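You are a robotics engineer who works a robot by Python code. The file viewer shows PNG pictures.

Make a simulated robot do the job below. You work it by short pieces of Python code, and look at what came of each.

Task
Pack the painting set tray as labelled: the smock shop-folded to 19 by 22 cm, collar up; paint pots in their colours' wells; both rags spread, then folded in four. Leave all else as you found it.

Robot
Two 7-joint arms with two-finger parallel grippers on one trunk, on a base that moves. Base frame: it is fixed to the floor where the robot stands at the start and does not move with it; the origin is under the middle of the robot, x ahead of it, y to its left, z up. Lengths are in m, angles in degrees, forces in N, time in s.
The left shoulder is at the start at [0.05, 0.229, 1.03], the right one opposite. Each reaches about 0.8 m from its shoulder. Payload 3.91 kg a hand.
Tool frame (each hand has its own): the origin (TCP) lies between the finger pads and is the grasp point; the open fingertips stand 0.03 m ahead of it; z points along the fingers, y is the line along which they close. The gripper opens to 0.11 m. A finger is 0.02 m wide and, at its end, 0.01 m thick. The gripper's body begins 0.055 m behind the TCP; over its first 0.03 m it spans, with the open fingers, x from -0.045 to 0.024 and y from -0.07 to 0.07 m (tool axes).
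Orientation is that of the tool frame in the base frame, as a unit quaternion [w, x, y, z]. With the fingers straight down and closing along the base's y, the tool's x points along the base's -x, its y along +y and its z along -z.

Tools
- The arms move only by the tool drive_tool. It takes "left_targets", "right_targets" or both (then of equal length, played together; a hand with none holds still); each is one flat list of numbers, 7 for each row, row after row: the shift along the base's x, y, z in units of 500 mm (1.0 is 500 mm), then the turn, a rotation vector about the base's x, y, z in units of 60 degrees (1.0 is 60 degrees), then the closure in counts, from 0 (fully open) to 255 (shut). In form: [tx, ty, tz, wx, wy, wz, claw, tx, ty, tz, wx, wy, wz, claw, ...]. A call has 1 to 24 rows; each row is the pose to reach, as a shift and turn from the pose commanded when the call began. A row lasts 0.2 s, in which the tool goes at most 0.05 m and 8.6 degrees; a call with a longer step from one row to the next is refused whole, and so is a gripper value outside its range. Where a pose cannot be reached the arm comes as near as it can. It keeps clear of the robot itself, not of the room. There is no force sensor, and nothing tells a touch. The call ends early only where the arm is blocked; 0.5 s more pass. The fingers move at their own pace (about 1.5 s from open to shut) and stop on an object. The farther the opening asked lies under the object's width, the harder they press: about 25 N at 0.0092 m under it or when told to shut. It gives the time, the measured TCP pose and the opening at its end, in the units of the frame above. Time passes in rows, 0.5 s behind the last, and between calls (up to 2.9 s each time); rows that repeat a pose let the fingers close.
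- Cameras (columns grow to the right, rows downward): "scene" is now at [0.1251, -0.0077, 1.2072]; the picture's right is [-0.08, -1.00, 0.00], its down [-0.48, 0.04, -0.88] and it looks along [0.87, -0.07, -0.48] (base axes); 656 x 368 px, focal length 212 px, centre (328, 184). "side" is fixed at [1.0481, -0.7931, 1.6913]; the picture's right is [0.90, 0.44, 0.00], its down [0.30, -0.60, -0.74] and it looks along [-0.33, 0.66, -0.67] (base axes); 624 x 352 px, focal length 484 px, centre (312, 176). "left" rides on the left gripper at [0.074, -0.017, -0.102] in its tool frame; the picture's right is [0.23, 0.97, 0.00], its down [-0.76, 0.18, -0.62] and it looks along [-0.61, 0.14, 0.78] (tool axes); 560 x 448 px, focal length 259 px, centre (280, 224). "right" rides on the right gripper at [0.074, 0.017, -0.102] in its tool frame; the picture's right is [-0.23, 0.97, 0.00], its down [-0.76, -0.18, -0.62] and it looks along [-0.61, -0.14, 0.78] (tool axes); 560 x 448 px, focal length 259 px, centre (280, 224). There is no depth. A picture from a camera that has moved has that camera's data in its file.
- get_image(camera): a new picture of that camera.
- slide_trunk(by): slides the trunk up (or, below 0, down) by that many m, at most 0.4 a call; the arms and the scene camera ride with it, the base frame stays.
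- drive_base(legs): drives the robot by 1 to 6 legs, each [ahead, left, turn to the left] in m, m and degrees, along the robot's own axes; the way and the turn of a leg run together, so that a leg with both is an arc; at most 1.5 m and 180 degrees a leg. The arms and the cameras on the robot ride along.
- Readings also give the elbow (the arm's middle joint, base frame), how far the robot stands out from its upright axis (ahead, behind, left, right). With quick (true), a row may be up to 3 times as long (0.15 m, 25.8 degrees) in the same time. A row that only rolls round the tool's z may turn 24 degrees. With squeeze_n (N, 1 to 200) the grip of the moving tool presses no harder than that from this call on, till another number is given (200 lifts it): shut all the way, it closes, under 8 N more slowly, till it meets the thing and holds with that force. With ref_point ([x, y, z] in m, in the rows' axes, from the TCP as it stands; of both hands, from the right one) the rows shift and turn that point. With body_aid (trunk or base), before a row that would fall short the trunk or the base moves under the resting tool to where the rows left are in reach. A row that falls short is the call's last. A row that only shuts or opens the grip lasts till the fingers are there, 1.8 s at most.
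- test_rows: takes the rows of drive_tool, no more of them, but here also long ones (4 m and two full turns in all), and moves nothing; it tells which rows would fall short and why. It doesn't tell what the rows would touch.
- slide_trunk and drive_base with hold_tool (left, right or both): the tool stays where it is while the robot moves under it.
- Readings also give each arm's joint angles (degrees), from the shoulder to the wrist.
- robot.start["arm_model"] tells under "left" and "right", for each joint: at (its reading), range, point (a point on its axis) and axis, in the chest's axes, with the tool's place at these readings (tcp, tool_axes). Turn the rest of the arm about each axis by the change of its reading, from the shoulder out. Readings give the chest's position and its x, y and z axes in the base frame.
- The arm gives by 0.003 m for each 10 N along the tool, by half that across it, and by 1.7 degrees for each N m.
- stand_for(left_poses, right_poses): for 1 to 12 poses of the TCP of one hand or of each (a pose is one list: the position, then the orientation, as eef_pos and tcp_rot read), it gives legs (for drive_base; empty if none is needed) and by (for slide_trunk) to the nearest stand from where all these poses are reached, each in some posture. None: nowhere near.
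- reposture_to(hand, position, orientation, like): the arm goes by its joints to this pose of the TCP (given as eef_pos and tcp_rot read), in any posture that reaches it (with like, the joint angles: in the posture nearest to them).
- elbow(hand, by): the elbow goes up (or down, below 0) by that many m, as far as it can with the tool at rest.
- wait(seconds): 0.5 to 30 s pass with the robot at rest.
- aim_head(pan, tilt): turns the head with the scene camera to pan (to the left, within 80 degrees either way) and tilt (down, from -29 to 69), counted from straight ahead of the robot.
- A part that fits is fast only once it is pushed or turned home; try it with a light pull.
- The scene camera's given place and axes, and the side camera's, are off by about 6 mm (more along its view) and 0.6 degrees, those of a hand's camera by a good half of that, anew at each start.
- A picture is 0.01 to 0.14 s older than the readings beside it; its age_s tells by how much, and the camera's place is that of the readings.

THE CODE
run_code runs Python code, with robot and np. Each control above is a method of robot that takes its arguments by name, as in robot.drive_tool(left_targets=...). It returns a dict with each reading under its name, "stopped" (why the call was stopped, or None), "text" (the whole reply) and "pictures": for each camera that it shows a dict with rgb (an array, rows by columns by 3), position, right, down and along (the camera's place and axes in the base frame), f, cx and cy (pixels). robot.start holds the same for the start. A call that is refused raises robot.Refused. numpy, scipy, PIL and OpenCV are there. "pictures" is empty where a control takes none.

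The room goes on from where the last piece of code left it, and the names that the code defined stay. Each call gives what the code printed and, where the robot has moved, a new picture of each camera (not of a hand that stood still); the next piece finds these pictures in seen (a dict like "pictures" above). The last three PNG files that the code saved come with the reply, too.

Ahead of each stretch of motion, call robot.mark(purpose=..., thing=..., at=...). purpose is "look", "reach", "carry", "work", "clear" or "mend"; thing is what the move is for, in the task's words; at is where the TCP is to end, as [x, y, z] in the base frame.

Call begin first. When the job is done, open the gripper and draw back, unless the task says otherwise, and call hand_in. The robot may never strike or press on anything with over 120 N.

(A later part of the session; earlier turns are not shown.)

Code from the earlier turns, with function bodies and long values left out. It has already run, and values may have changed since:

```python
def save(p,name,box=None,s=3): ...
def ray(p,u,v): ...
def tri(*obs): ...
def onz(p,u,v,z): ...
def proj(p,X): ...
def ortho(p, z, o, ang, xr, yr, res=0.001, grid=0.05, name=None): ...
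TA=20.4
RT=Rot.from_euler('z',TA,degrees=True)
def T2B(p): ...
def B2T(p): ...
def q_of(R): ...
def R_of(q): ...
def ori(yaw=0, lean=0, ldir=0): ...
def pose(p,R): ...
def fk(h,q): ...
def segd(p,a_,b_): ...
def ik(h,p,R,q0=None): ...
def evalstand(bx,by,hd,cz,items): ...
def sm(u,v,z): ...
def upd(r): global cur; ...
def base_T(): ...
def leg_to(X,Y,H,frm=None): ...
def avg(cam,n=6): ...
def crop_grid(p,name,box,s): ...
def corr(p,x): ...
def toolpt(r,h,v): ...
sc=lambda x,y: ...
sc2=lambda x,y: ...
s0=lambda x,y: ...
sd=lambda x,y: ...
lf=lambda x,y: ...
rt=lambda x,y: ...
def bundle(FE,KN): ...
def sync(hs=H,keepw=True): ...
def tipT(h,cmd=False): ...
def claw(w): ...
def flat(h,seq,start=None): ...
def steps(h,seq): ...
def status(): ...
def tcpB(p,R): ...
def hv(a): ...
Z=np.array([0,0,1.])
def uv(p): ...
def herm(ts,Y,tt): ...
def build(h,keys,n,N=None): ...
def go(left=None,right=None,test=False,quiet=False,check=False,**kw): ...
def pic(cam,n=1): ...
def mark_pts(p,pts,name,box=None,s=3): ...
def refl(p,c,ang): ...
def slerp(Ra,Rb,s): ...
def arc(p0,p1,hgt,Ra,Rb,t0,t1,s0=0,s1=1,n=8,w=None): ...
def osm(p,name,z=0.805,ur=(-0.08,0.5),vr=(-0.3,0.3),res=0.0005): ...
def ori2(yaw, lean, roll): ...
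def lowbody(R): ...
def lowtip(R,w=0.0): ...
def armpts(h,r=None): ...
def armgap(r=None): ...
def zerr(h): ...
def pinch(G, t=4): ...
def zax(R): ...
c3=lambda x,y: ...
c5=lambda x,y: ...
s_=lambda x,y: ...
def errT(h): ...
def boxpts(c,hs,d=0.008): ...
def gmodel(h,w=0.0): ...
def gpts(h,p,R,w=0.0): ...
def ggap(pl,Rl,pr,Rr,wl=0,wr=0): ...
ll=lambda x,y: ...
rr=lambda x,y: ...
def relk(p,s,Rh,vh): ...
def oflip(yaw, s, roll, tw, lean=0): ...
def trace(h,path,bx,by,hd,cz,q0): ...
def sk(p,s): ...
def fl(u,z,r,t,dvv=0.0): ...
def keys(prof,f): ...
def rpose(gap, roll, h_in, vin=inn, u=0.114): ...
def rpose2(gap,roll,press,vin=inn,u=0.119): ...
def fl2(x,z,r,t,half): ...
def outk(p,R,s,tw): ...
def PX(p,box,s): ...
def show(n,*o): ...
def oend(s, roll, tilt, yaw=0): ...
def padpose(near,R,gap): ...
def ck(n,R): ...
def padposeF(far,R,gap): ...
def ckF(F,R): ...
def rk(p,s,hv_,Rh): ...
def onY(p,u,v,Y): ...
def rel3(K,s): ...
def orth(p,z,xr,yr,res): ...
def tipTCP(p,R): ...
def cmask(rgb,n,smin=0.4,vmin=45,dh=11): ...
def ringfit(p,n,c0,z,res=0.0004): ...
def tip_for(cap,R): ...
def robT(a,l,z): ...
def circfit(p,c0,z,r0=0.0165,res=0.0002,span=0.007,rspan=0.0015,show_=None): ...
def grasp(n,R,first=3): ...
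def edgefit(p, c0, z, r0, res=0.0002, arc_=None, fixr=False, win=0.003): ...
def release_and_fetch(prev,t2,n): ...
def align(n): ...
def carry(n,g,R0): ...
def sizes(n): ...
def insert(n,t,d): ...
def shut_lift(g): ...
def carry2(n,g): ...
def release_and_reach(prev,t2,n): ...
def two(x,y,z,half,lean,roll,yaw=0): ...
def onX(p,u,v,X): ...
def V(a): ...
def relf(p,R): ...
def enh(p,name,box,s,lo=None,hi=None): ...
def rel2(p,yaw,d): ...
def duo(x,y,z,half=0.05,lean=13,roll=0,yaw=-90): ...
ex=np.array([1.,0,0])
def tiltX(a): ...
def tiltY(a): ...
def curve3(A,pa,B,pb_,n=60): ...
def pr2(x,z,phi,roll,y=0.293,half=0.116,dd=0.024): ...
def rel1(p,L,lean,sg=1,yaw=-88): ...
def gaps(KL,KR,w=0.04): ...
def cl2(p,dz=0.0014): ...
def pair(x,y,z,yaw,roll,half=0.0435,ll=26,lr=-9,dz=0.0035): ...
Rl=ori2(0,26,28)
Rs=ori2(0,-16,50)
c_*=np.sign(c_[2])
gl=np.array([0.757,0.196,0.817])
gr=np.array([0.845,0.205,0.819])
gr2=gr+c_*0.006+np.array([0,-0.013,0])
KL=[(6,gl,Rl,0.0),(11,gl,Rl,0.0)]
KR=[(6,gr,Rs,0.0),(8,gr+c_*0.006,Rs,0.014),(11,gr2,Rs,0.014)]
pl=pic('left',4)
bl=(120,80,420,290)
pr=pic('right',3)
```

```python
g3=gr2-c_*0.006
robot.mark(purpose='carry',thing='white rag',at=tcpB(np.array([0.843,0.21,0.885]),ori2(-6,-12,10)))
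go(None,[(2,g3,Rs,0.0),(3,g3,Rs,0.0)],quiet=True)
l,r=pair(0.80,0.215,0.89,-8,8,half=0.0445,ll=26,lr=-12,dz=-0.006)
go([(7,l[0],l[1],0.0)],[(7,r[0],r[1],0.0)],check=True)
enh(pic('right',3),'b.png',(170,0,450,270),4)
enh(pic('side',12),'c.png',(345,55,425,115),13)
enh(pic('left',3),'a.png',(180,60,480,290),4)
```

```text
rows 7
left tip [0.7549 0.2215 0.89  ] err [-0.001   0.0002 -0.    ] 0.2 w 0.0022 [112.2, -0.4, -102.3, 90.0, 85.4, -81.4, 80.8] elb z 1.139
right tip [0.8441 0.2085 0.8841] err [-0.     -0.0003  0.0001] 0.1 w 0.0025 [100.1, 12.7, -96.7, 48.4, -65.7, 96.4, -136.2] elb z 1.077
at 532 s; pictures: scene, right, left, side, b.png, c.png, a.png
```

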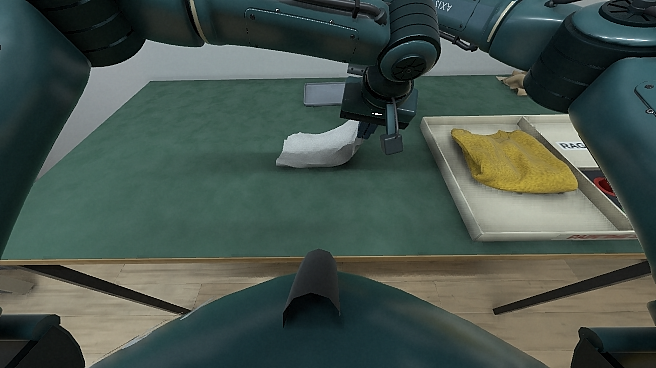

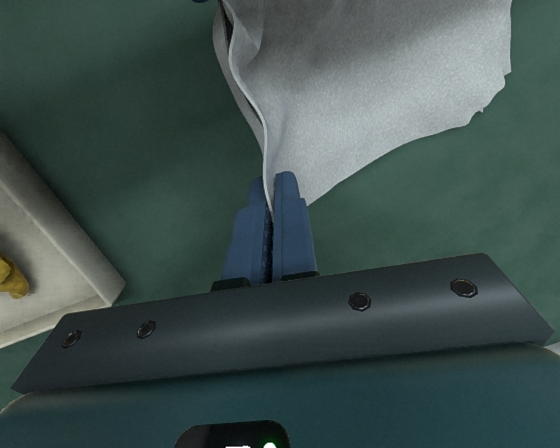

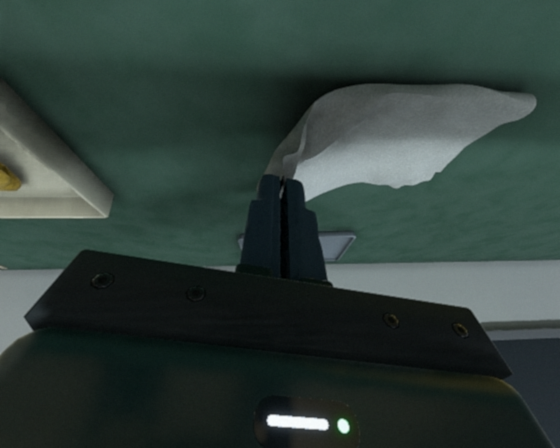

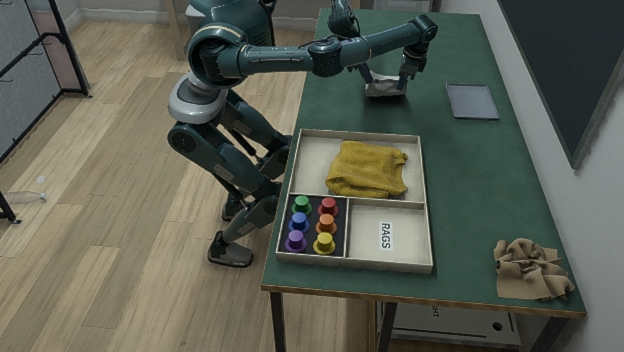

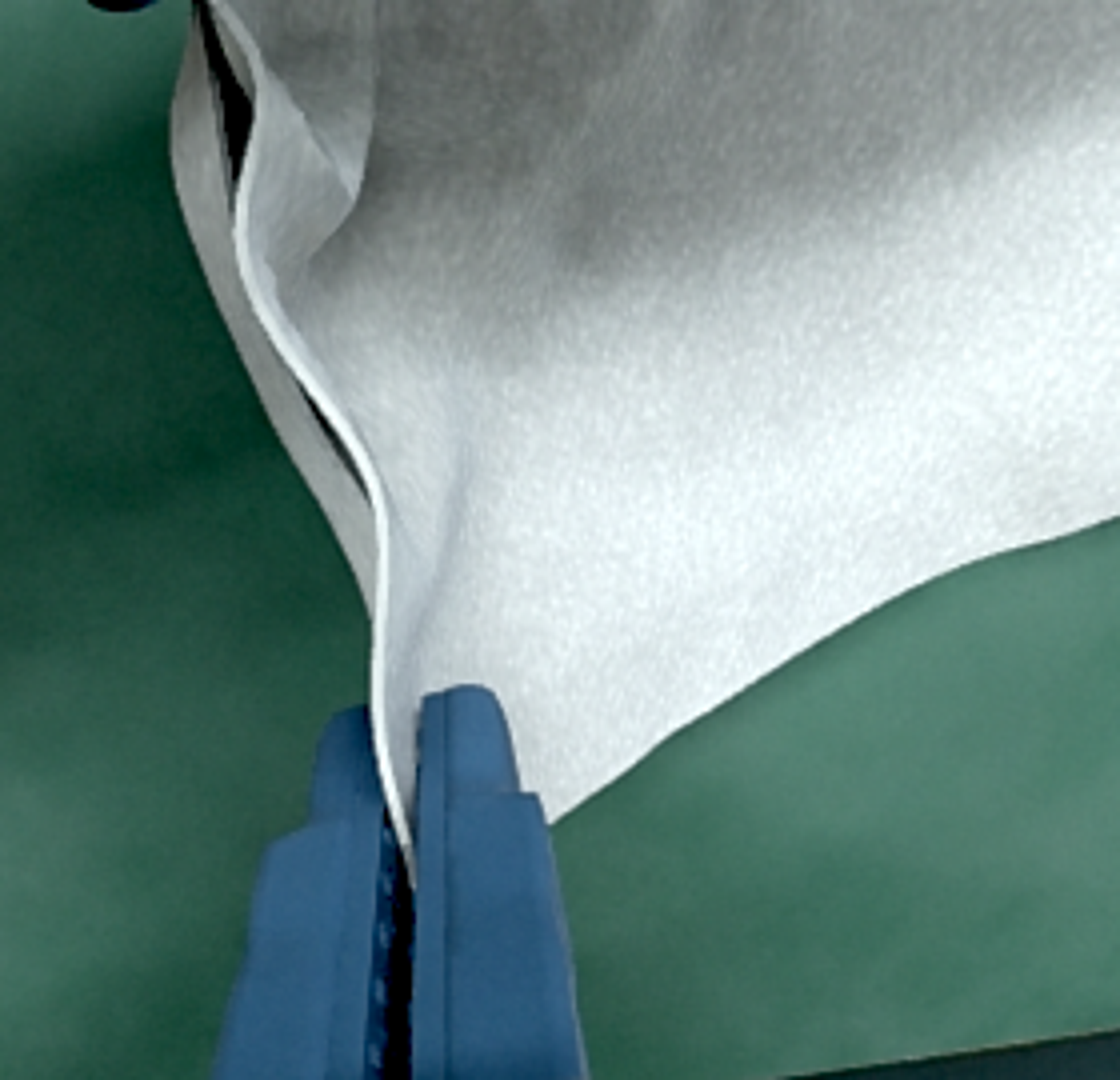

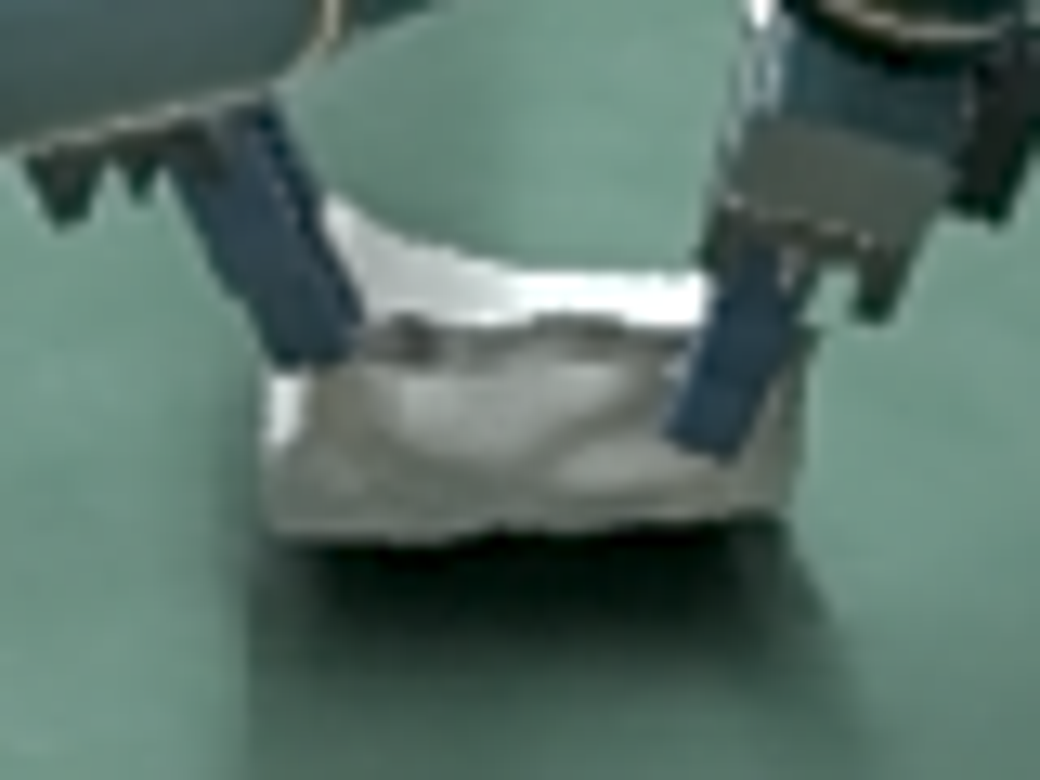

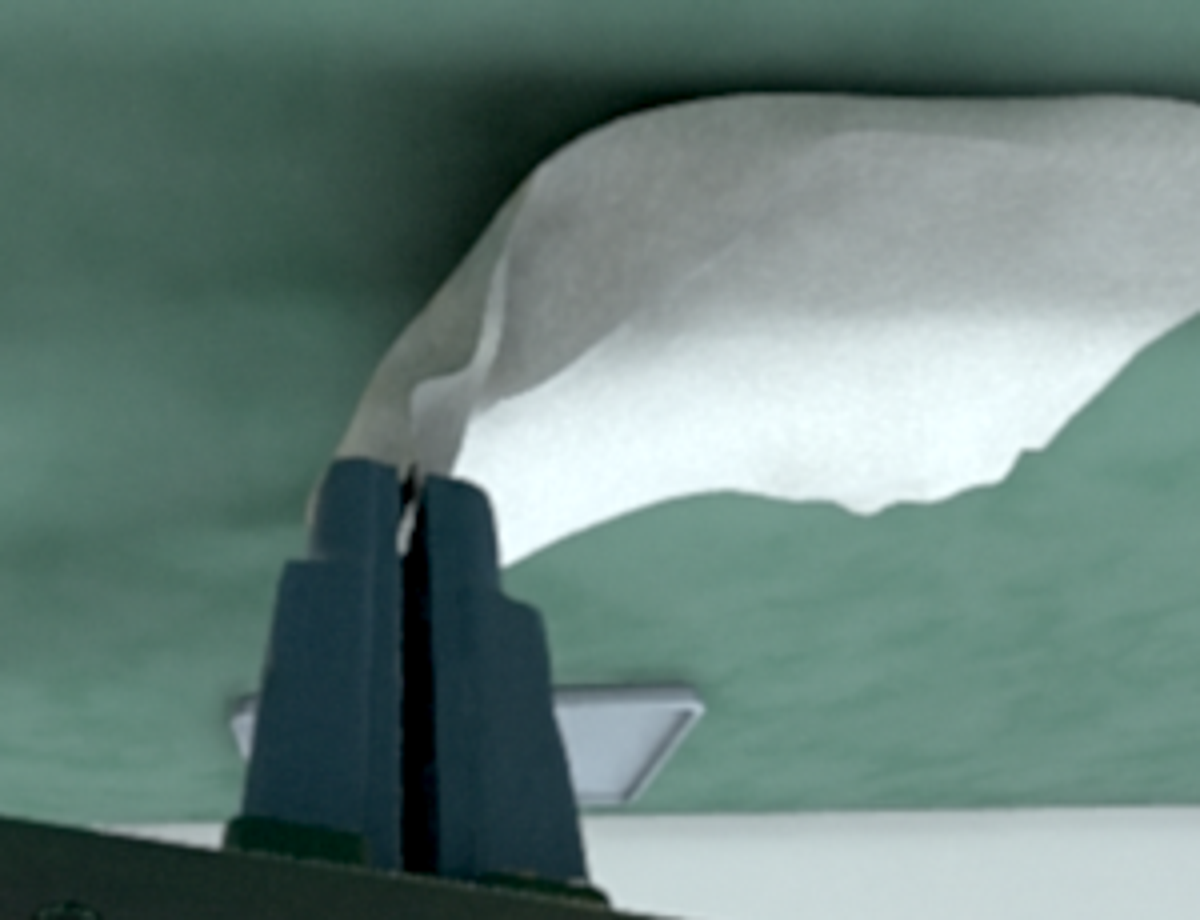

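```python
bx,by,bh=base_T();off=np.array([bx-0.345,by+0.19,0])
def pw(x,y,z,yaw,roll): return pair(x,y,z,yaw,roll,half=0.0445,ll=26,lr=-12,dz=-0.012)
cx_,cy_=0.865+off[0],-0.335+off[1];print(cx_,cy_)
KL,KR=keys([(4,0.795,0.235,0.98,-22,10),(8,0.79,0.21,1.07,-52,12),(13,cx_,cy_,1.11,-90,14)],pw)
gaps(KL,KR,0)
robot.mark(purpose='carry',thing='white rag',at=tcpB(KR[-1][1],KR[-1][2]))
go(KL,KR,check=True)
```

```text
0.7972519952056789 0.14579584101989856
[(0.089, 0.03), (0.09, 0.029), (0.09, 0.029), (0.09, 0.028), (0.088, 0.026), (0.087, 0.024), (0.087, 0.025), (0.09, 0.028), (0.091, 0.028), (0.09, 0.028), (0.089, 0.027), (0.09, 0.027), (0.09, 0.028)]
rows 15
left tip [0.7961 0.1905 1.1098] err [-0.0012  0.0002 -0.0003] 0.3 w 0.0022 [115.5, 1.7, -74.9, 56.7, 105.2, -87.0, -31.5] elb z 1.1639
right tip [0.7968 0.1015 1.0983] err [-0.0004  0.0003  0.0003] 0.2 w 0.0025 [130.0, 37.9, -99.9, 76.3, -62.4, 93.6, -50.5] elb z 1.1879
at 536 s; pictures: scene, right, left, side
```

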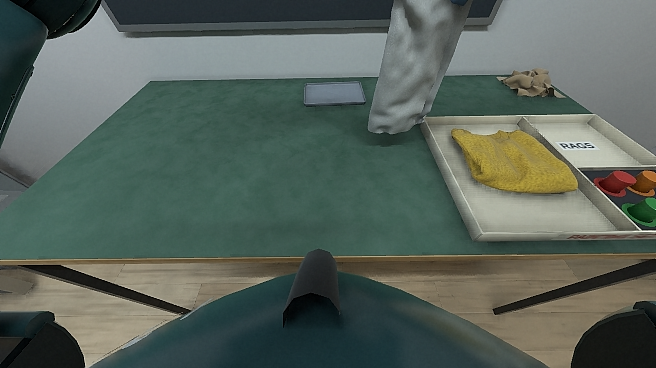

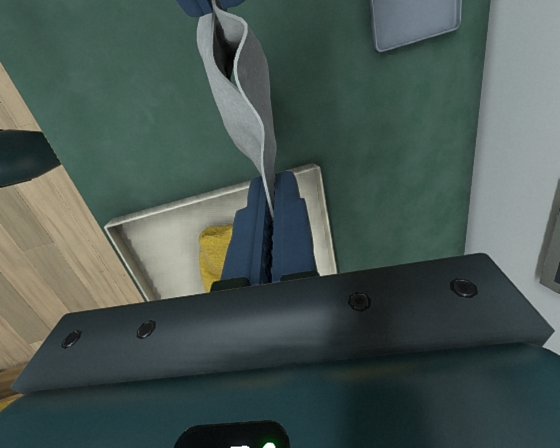

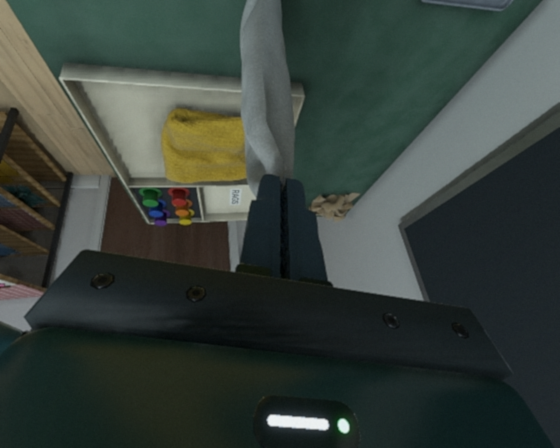

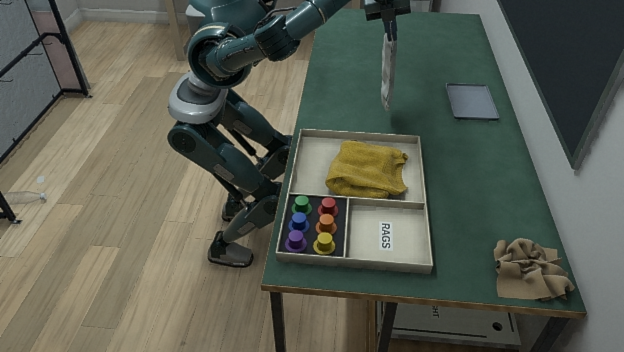

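```python
for i in range(6): pic('scene',1)
ps=pic('scene',4);bs=(330,0,470,160);enh(ps,'a.png',bs,7)
pd=pic('side',8);bd=(340,10,440,130);enh(pd,'b.png',bd,8)
save(pic('left',2),'c.png',(140,40,440,300),3.5)
```

```text
at 537 s; pictures: a.png, b.png, c.png
```

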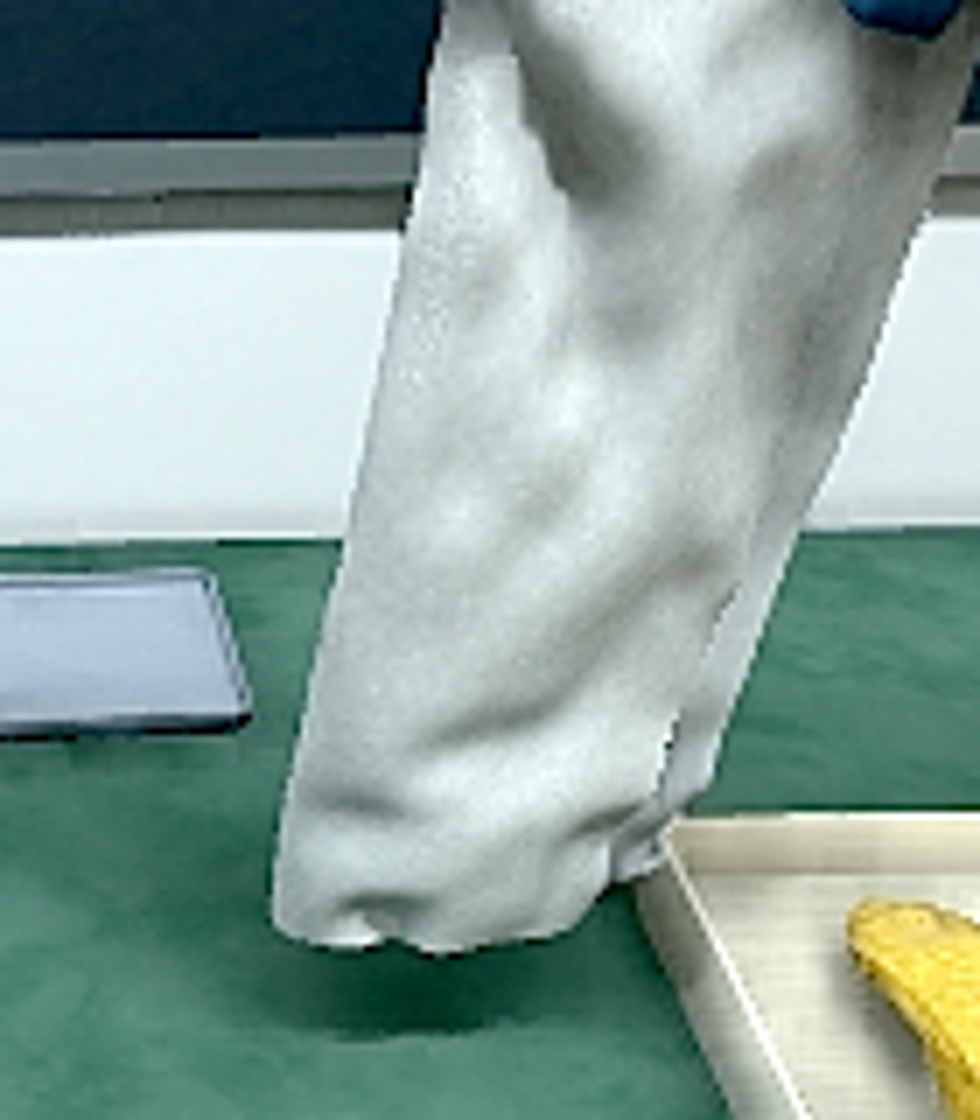

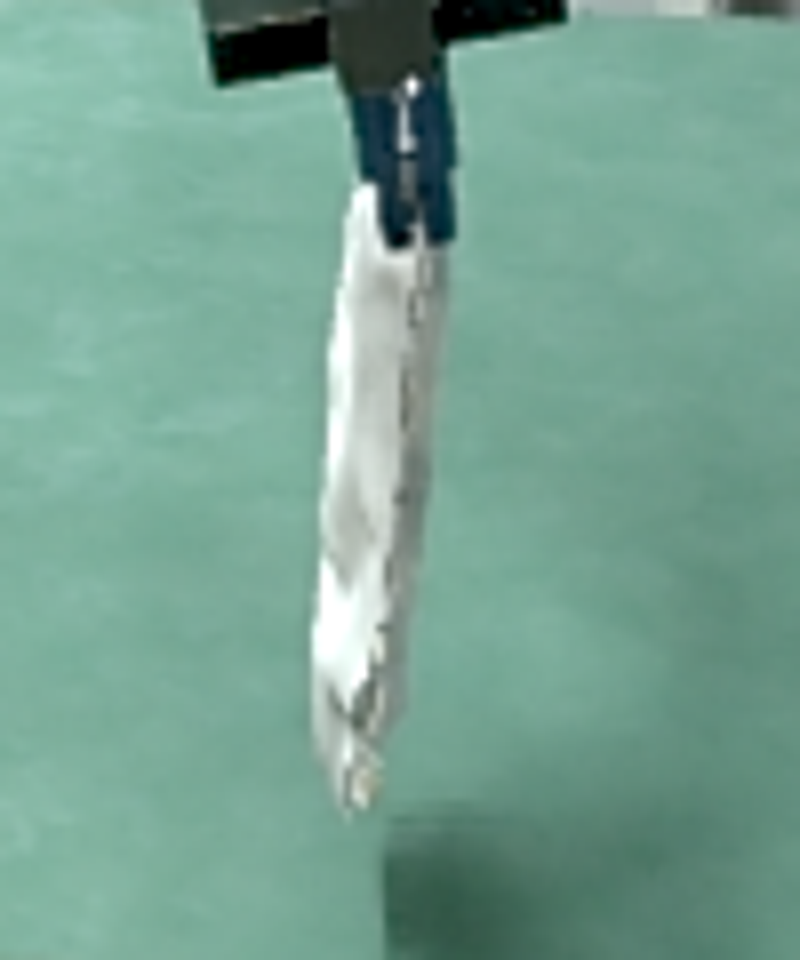

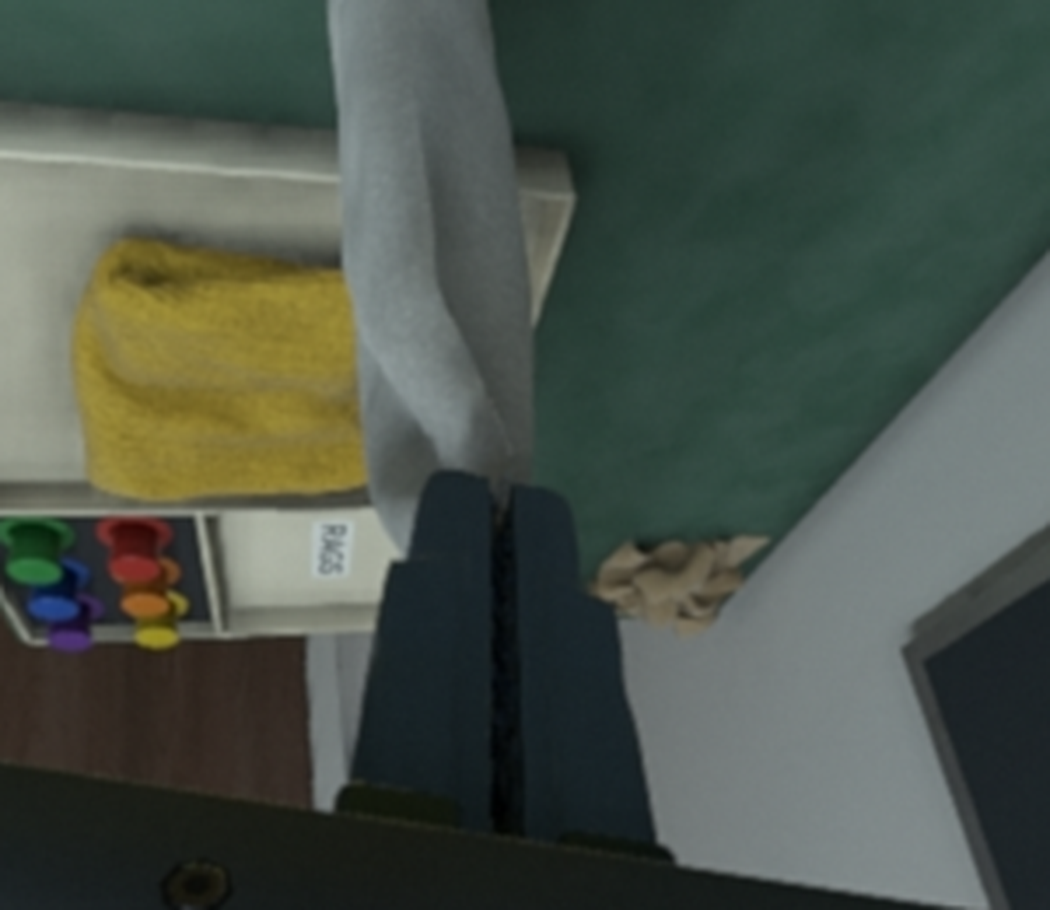

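```python
S3=PX(ps,bs,7);D3=PX(pd,bd,8)
for n,a in dict(tl=(445,0),bl=(275,915),bm=(440,950),bC=(600,890),bA=(660,865),rA=(715,780),rmid=(830,470),rmid_in=(770,470),tr=(978,35)).items(): print(n,np.round(onX(*S3(*a),0.79),3))
show('bottom',S3(440,950),D3(350,815))
```

```text
tl [0.79  0.199 1.099]
bl [0.79  0.204 0.874]
bm [0.79  0.148 0.859]
bC [0.79  0.102 0.882]
bA [0.79  0.086 0.891]
rA [0.79 0.08 0.92]
rmid [0.79  0.083 1.007]
rmid_in [0.79  0.098 1.007]
tr [0.79  0.088 1.092]
bottom [0.8035 0.1392 0.8418] [0.0058, 0.0058]
at 537 s; pictures: none, as the robot has not moved
```

```python
KL,KR=keys([(2,cx_,cy_,1.132,-90,14)],pw)
l,r=pw(0.865,-0.335,1.132,-90,14)
robot.mark(purpose='carry',thing='white rag',at=tcpB(*r))
go(KL,KR,check=True,quiet=True)
r_=upd(robot.drive_base(legs=[leg_to(0.345,-0.19,0)]));sync();print(base_T());status()
```

```text
[ 0.3432 -0.19   -0.1   ]
left tip [ 0.8631 -0.2933  1.1326] err [0. 0. 0.] 0.0 w 0.0022 [118.5, -0.3, -75.2, 51.2, 107.3, -88.9, -33.6] elb z 1.1778
right tip [ 0.8635 -0.3825  1.1198] err [0. 0. 0.] 0.0 w 0.0025 [131.1, 36.1, -98.9, 72.1, -61.6, 96.3, -52.0] elb z 1.195
at 543 s; pictures: scene, right, left, side
```

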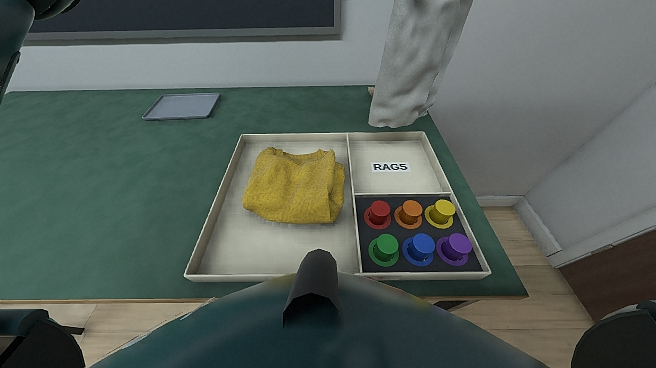

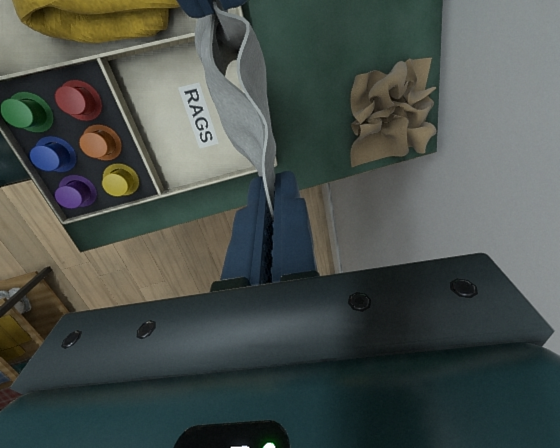

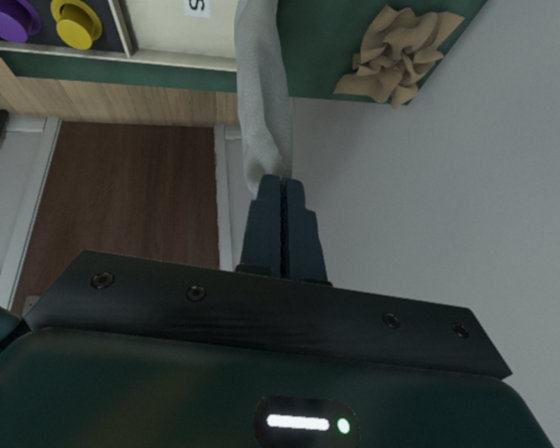

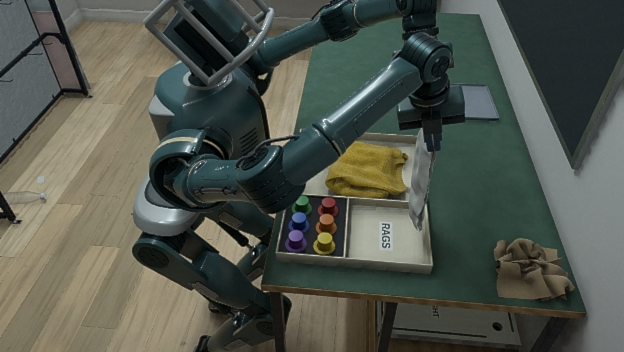

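```python
for i in range(6): pic('scene',1)
ps=pic('scene',4);pd=pic('side',6);pr=pic('right',3);pl=pic('left',3)
ortho(ps,0.829,(0,0),TA,(0.55,1.0),(-0.5,0.05),0.0005,0.05,'a.png')
ortho(pd,0.829,(0,0),TA,(0.55,1.0),(-0.5,-0.1),0.0005,0.05,'b.png')
ortho(pr,0.829,(0,0),TA,(0.65,1.0),(-0.5,-0.2),0.0004,0.02,'c.png');
```

```text
at 544 s; pictures: a.png, b.png, c.png
```

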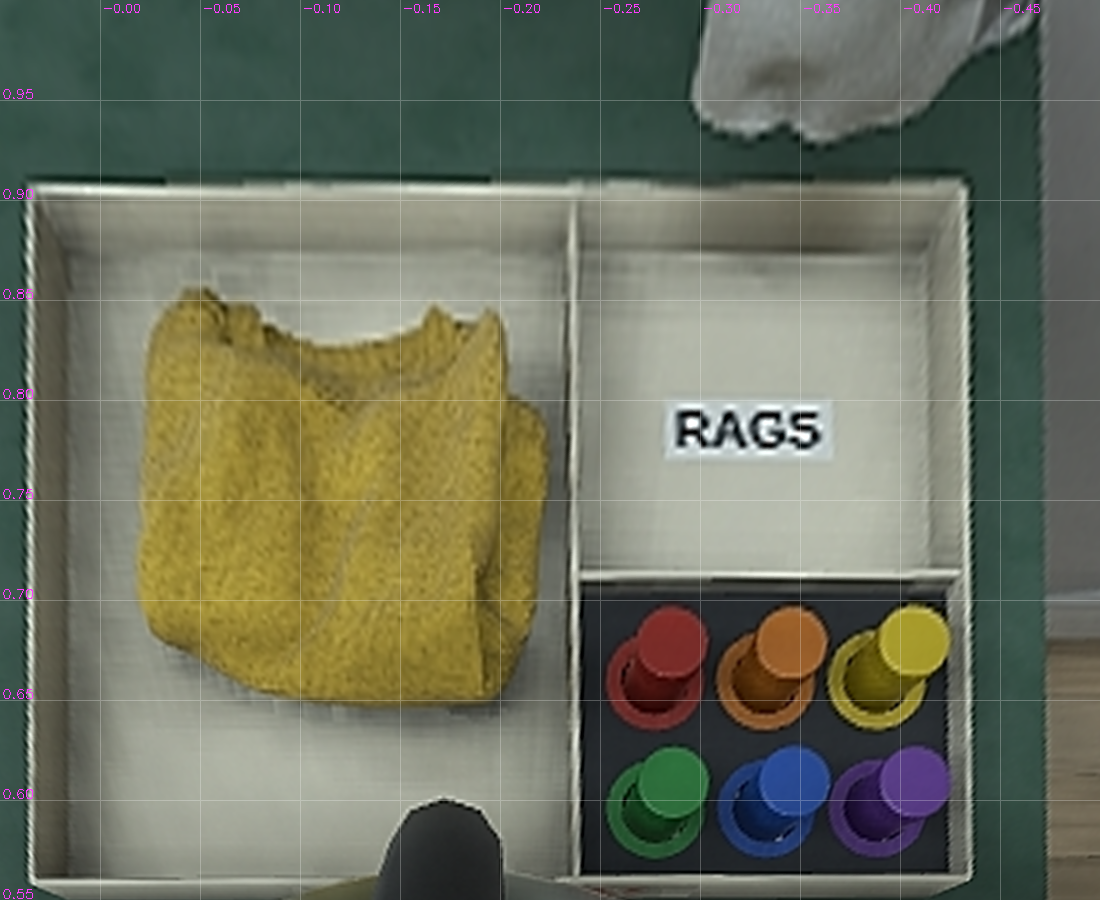

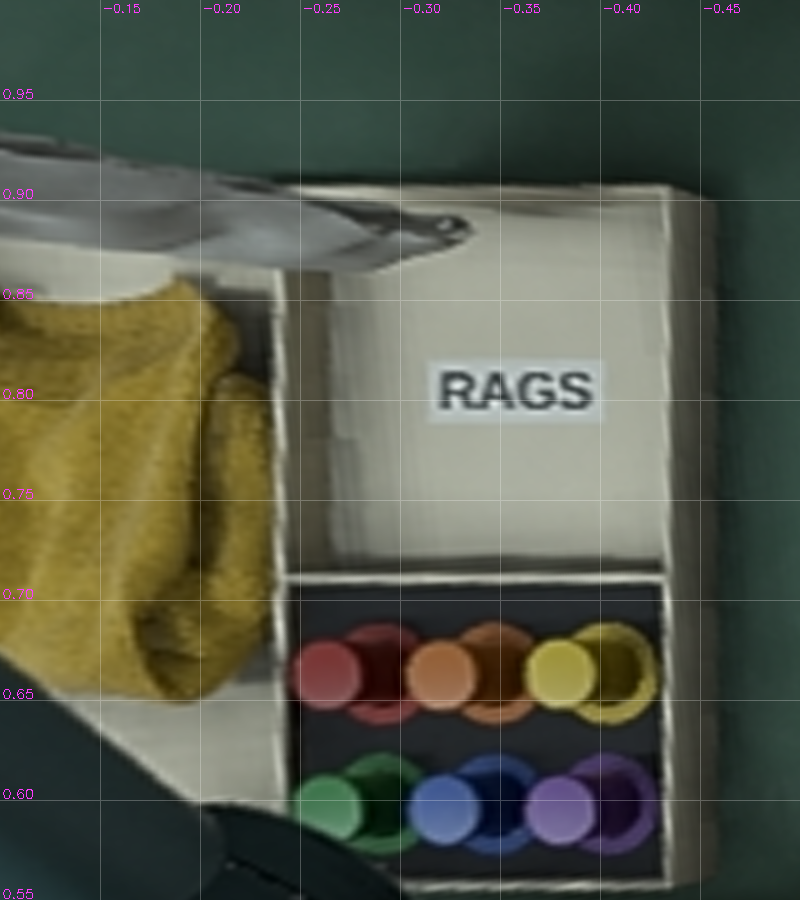

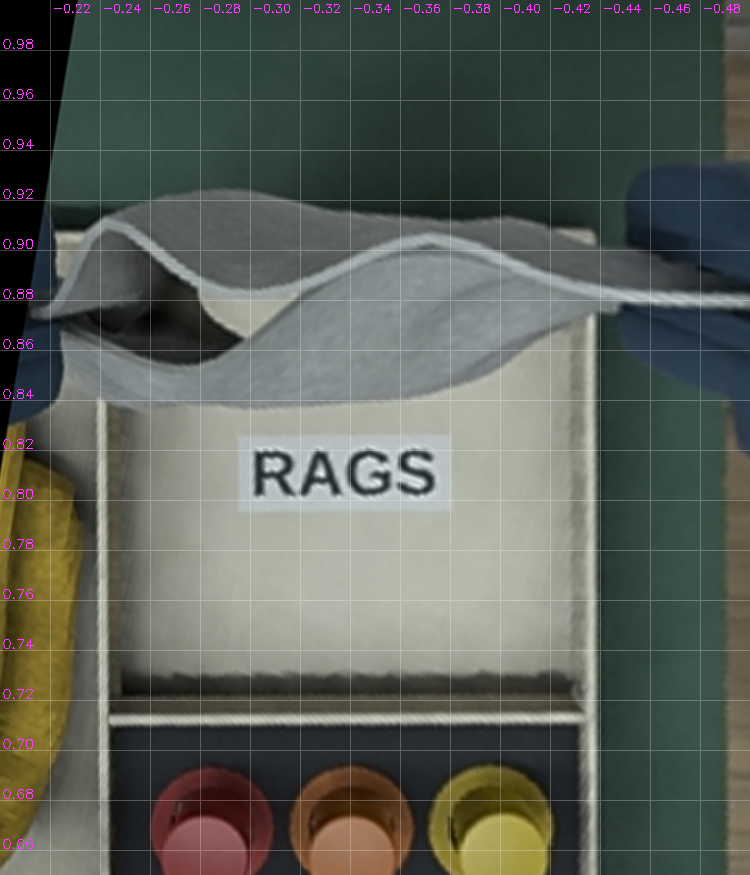

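```python
yc=-0.332
def pw2(x,z,roll): return pw(x,yc,z,-90,roll)
prof=[(3,0.872,1.075,14),(5,0.856,1.046,16),(7,0.828,1.015,18),(10,0.78,0.97,18),(13,0.738,0.932,12),(15,0.718,0.91,6)]
KL,KR=keys(prof,pw2)
robot.mark(purpose='carry',thing='white rag',at=tcpB(KR[-1][1],KR[-1][2]))
go(KL,KR,check=True)
pr=pic('right',3);pd=pic('side',8);pl=pic('left',3)
ortho(pr,0.808,(0,0),TA,(0.68,0.94),(-0.46,-0.22),0.0003,0.02,'a.png')
enh(pd,'b.png',(320,150,450,280),8)
ortho(pl,0.806,(0,0),TA,(0.68,0.94),(-0.46,-0.22),0.0003,0.02,'c.png');
```

```text
rows 15
left tip [ 0.7178 -0.2872  0.9097] err [-0.0002  0.0003 -0.0003] 0.2 w 0.0022 [100.4, 16.8, -85.5, 108.5, 95.0, -68.2, 2.2] elb z 1.082
right tip [ 0.7177 -0.3765  0.8979] err [-0.0003  0.     -0.0001] 0.3 w 0.0025 [120.4, 60.7, -106.6, 125.8, -72.1, 76.5, -27.4] elb z 1.106
at 547 s; pictures: scene, right, left, side, a.png, b.png, c.png
```

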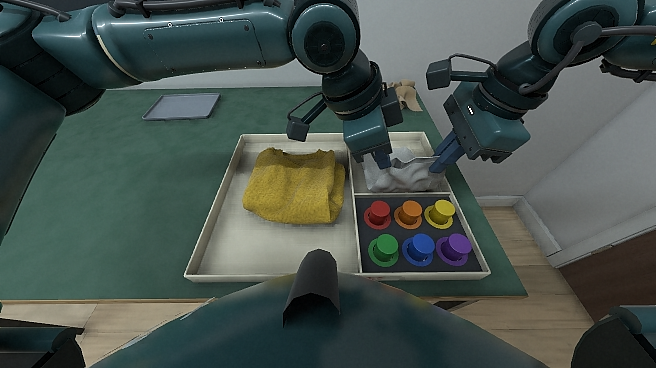

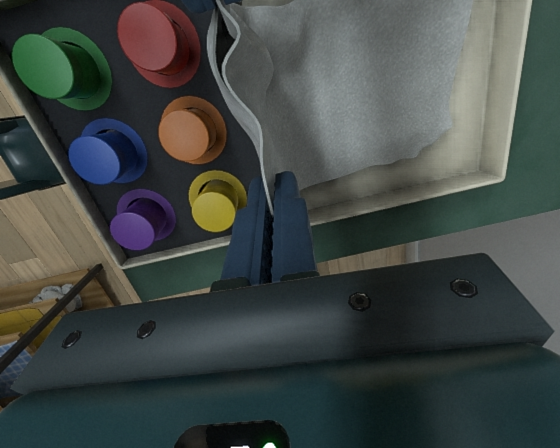

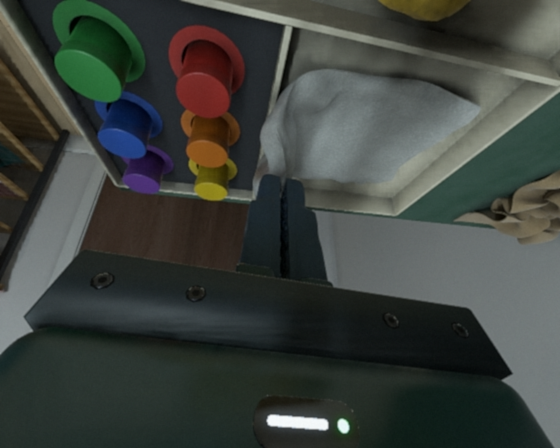

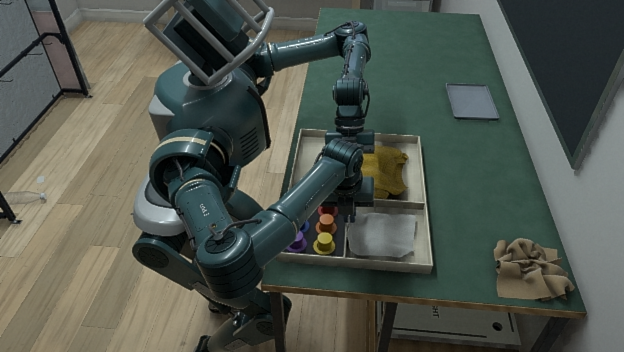

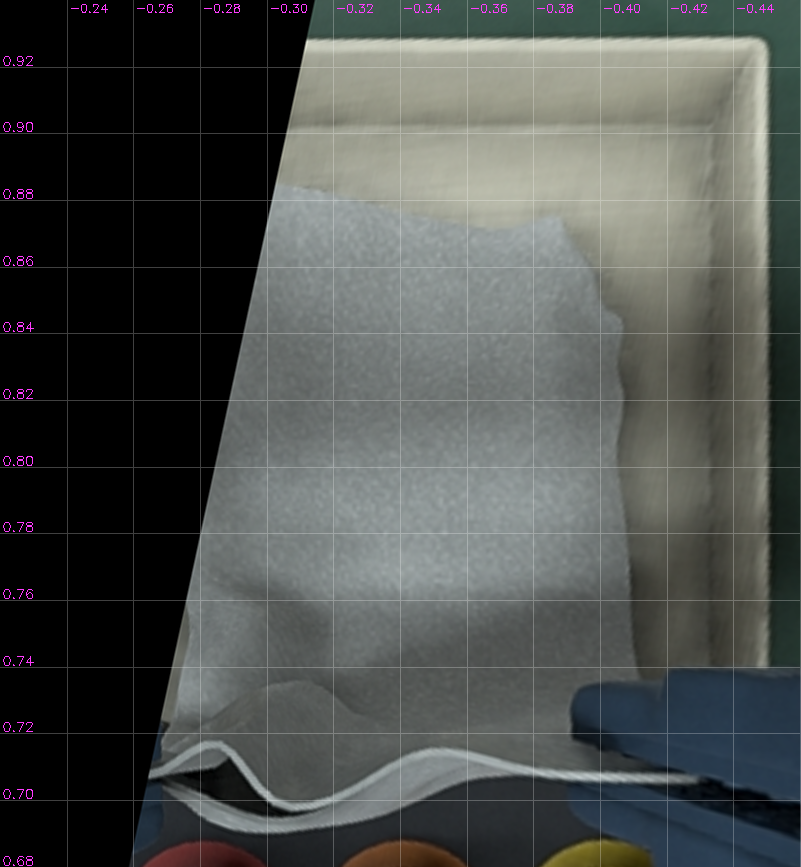

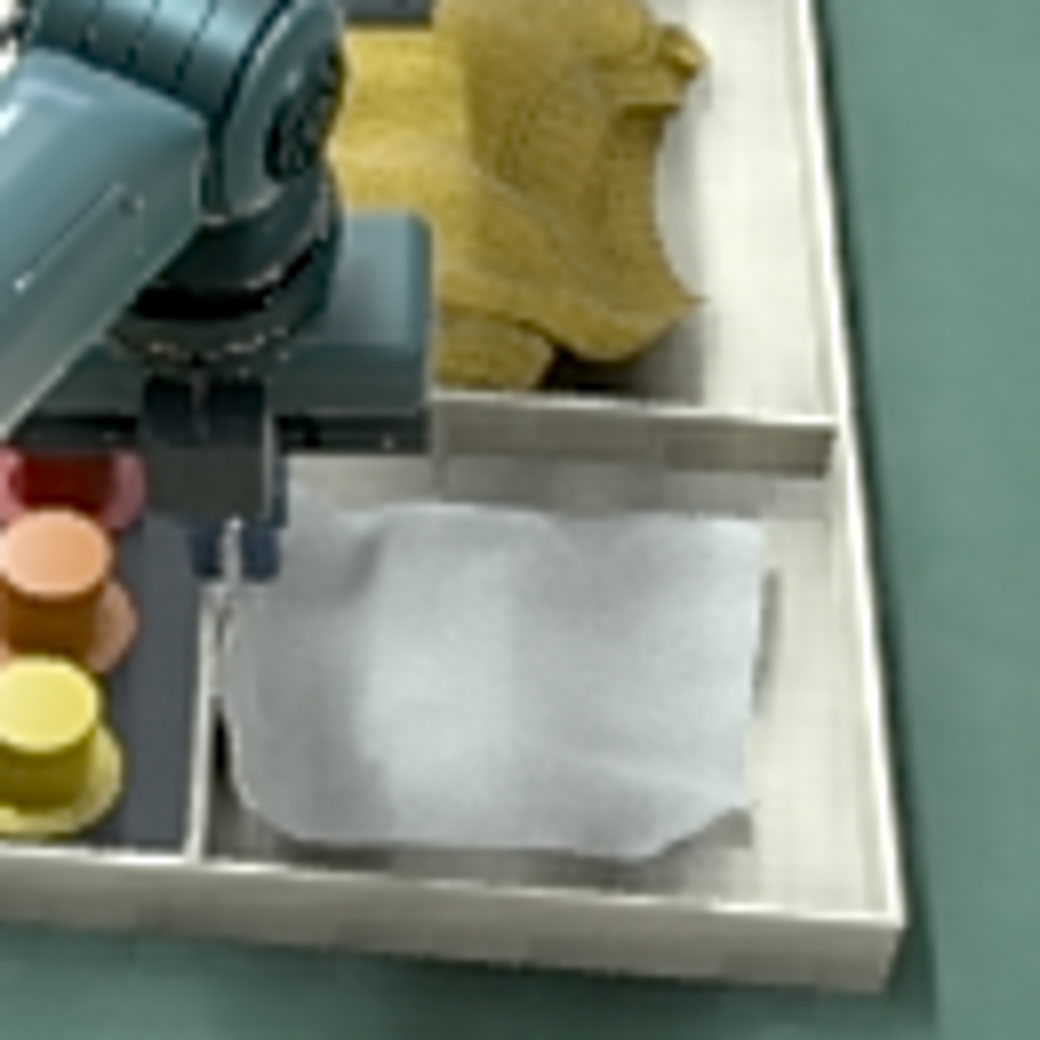

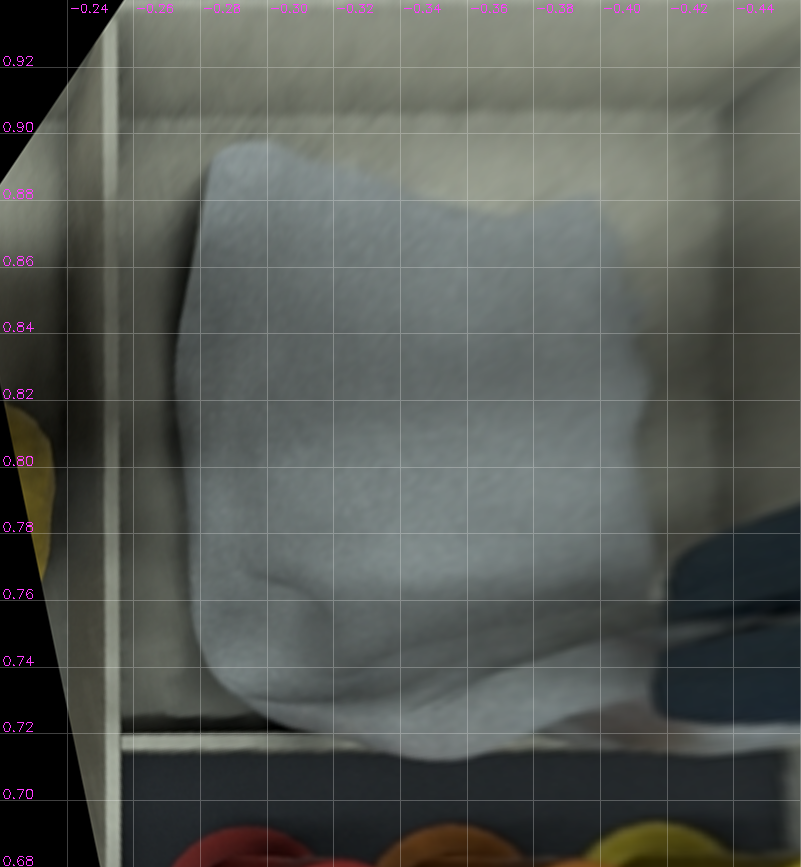

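```python
yl,yr=-0.2855,-0.3765
def LR(xl,zl,xr,zr,roll): return (np.array([xl,yl,zl]),ori2(-90,26,roll)),(np.array([xr,yr,zr]),ori2(-90,-12,roll))
prof=[(2,0.745,0.912,0.742,0.899,0),(5,0.80,0.892,0.792,0.879,-8),(8,0.845,0.852,0.83,0.846,-14),(11,0.860,0.819,0.842,0.822,-16)]
KL,KR=keys(prof,LR)
a1,b1=KL[-1][1],KR[-1][1]
relL=[(2,a1+ex*0.008+Z*0.001,ori2(-90,26,-11),0.015),(4,a1+ex*0.016+Z*0.003,ori2(-90,26,-5),0.015),(5,a1+ex*0.017+Z*0.012,ori2(-90,26,-3),0.015)]
relR=[(2,b1+ex*0.012+Z*0.001,ori2(-90,-12,-11),0.015),(4,b1+ex*0.031+Z*0.002,ori2(-90,-12,-5),0.015),(5,b1+ex*0.035+Z*0.010,ori2(-90,-12,-3),0.015)]
for h,K in(('left',[KL[-1]]+relL),('right',[KR[-1]]+relR)):
    for k in K:
        g=gpts(h,k[1],k[2],k[3]);m=g[:,2]<0.835
        print(h,'maxX below rim %.3f'%g[m][:,0].max(),'Y',np.round([g[m][:,1].min(),g[m][:,1].max()],3),'low over smock',np.round(g[g[:,1]>-0.225][:,2].min(),3) if (g[:,1]>-0.225).any() else None)
print(ggap(a1,KL[-1][2],b1,KR[-1][2]))
robot.mark(purpose='work',thing='white rag',at=tcpB(b1,KR[-1][2]))
go(KL,KR,check=True)
pr=pic('right',3);pd=pic('side',8);pl=pic('left',3)
ortho(pr,0.812,(0,0),TA,(0.68,0.94),(-0.46,-0.22),0.0003,0.02,'a.png')
enh(pic('scene',6),'b.png',(335,110,475,215),8)
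ortho(pl,0.81,(0,0),TA,(0.68,0.94),(-0.46,-0.22),0.0003,0.02,'c.png');
```

```text
left maxX below rim 0.881 Y [-0.294 -0.265] low over smock 0.872
left maxX below rim 0.895 Y [-0.294 -0.267] low over smock 0.88
left maxX below rim 0.895 Y [-0.294 -0.27 ] low over smock 0.889
left maxX below rim 0.895 Y [-0.294 -0.274] low over smock 0.899
right maxX below rim 0.856 Y [-0.389 -0.368] low over smock None
right maxX below rim 0.874 Y [-0.389 -0.368] low over smock None
right maxX below rim 0.891 Y [-0.388 -0.368] low over smock None
right maxX below rim 0.895 Y [-0.386 -0.368] low over smock None
0.03369353087589356
rows 11
left tip [ 0.8593 -0.2861  0.8191] err [-0.0008 -0.0005  0.0001] 0.3 w 0.0022 [86.0, 1.5, -85.3, 51.3, 112.5, -80.8, -38.8] elb z 1.005
right tip [ 0.8423 -0.3767  0.8221] err [ 0.0001 -0.      0.0002] 0.5 w 0.0025 [102.8, 35.5, -110.7, 75.6, -57.6, 85.6, -53.6] elb z 1.077
at 550 s; pictures: scene, right, left, side, a.png, b.png, c.png
```

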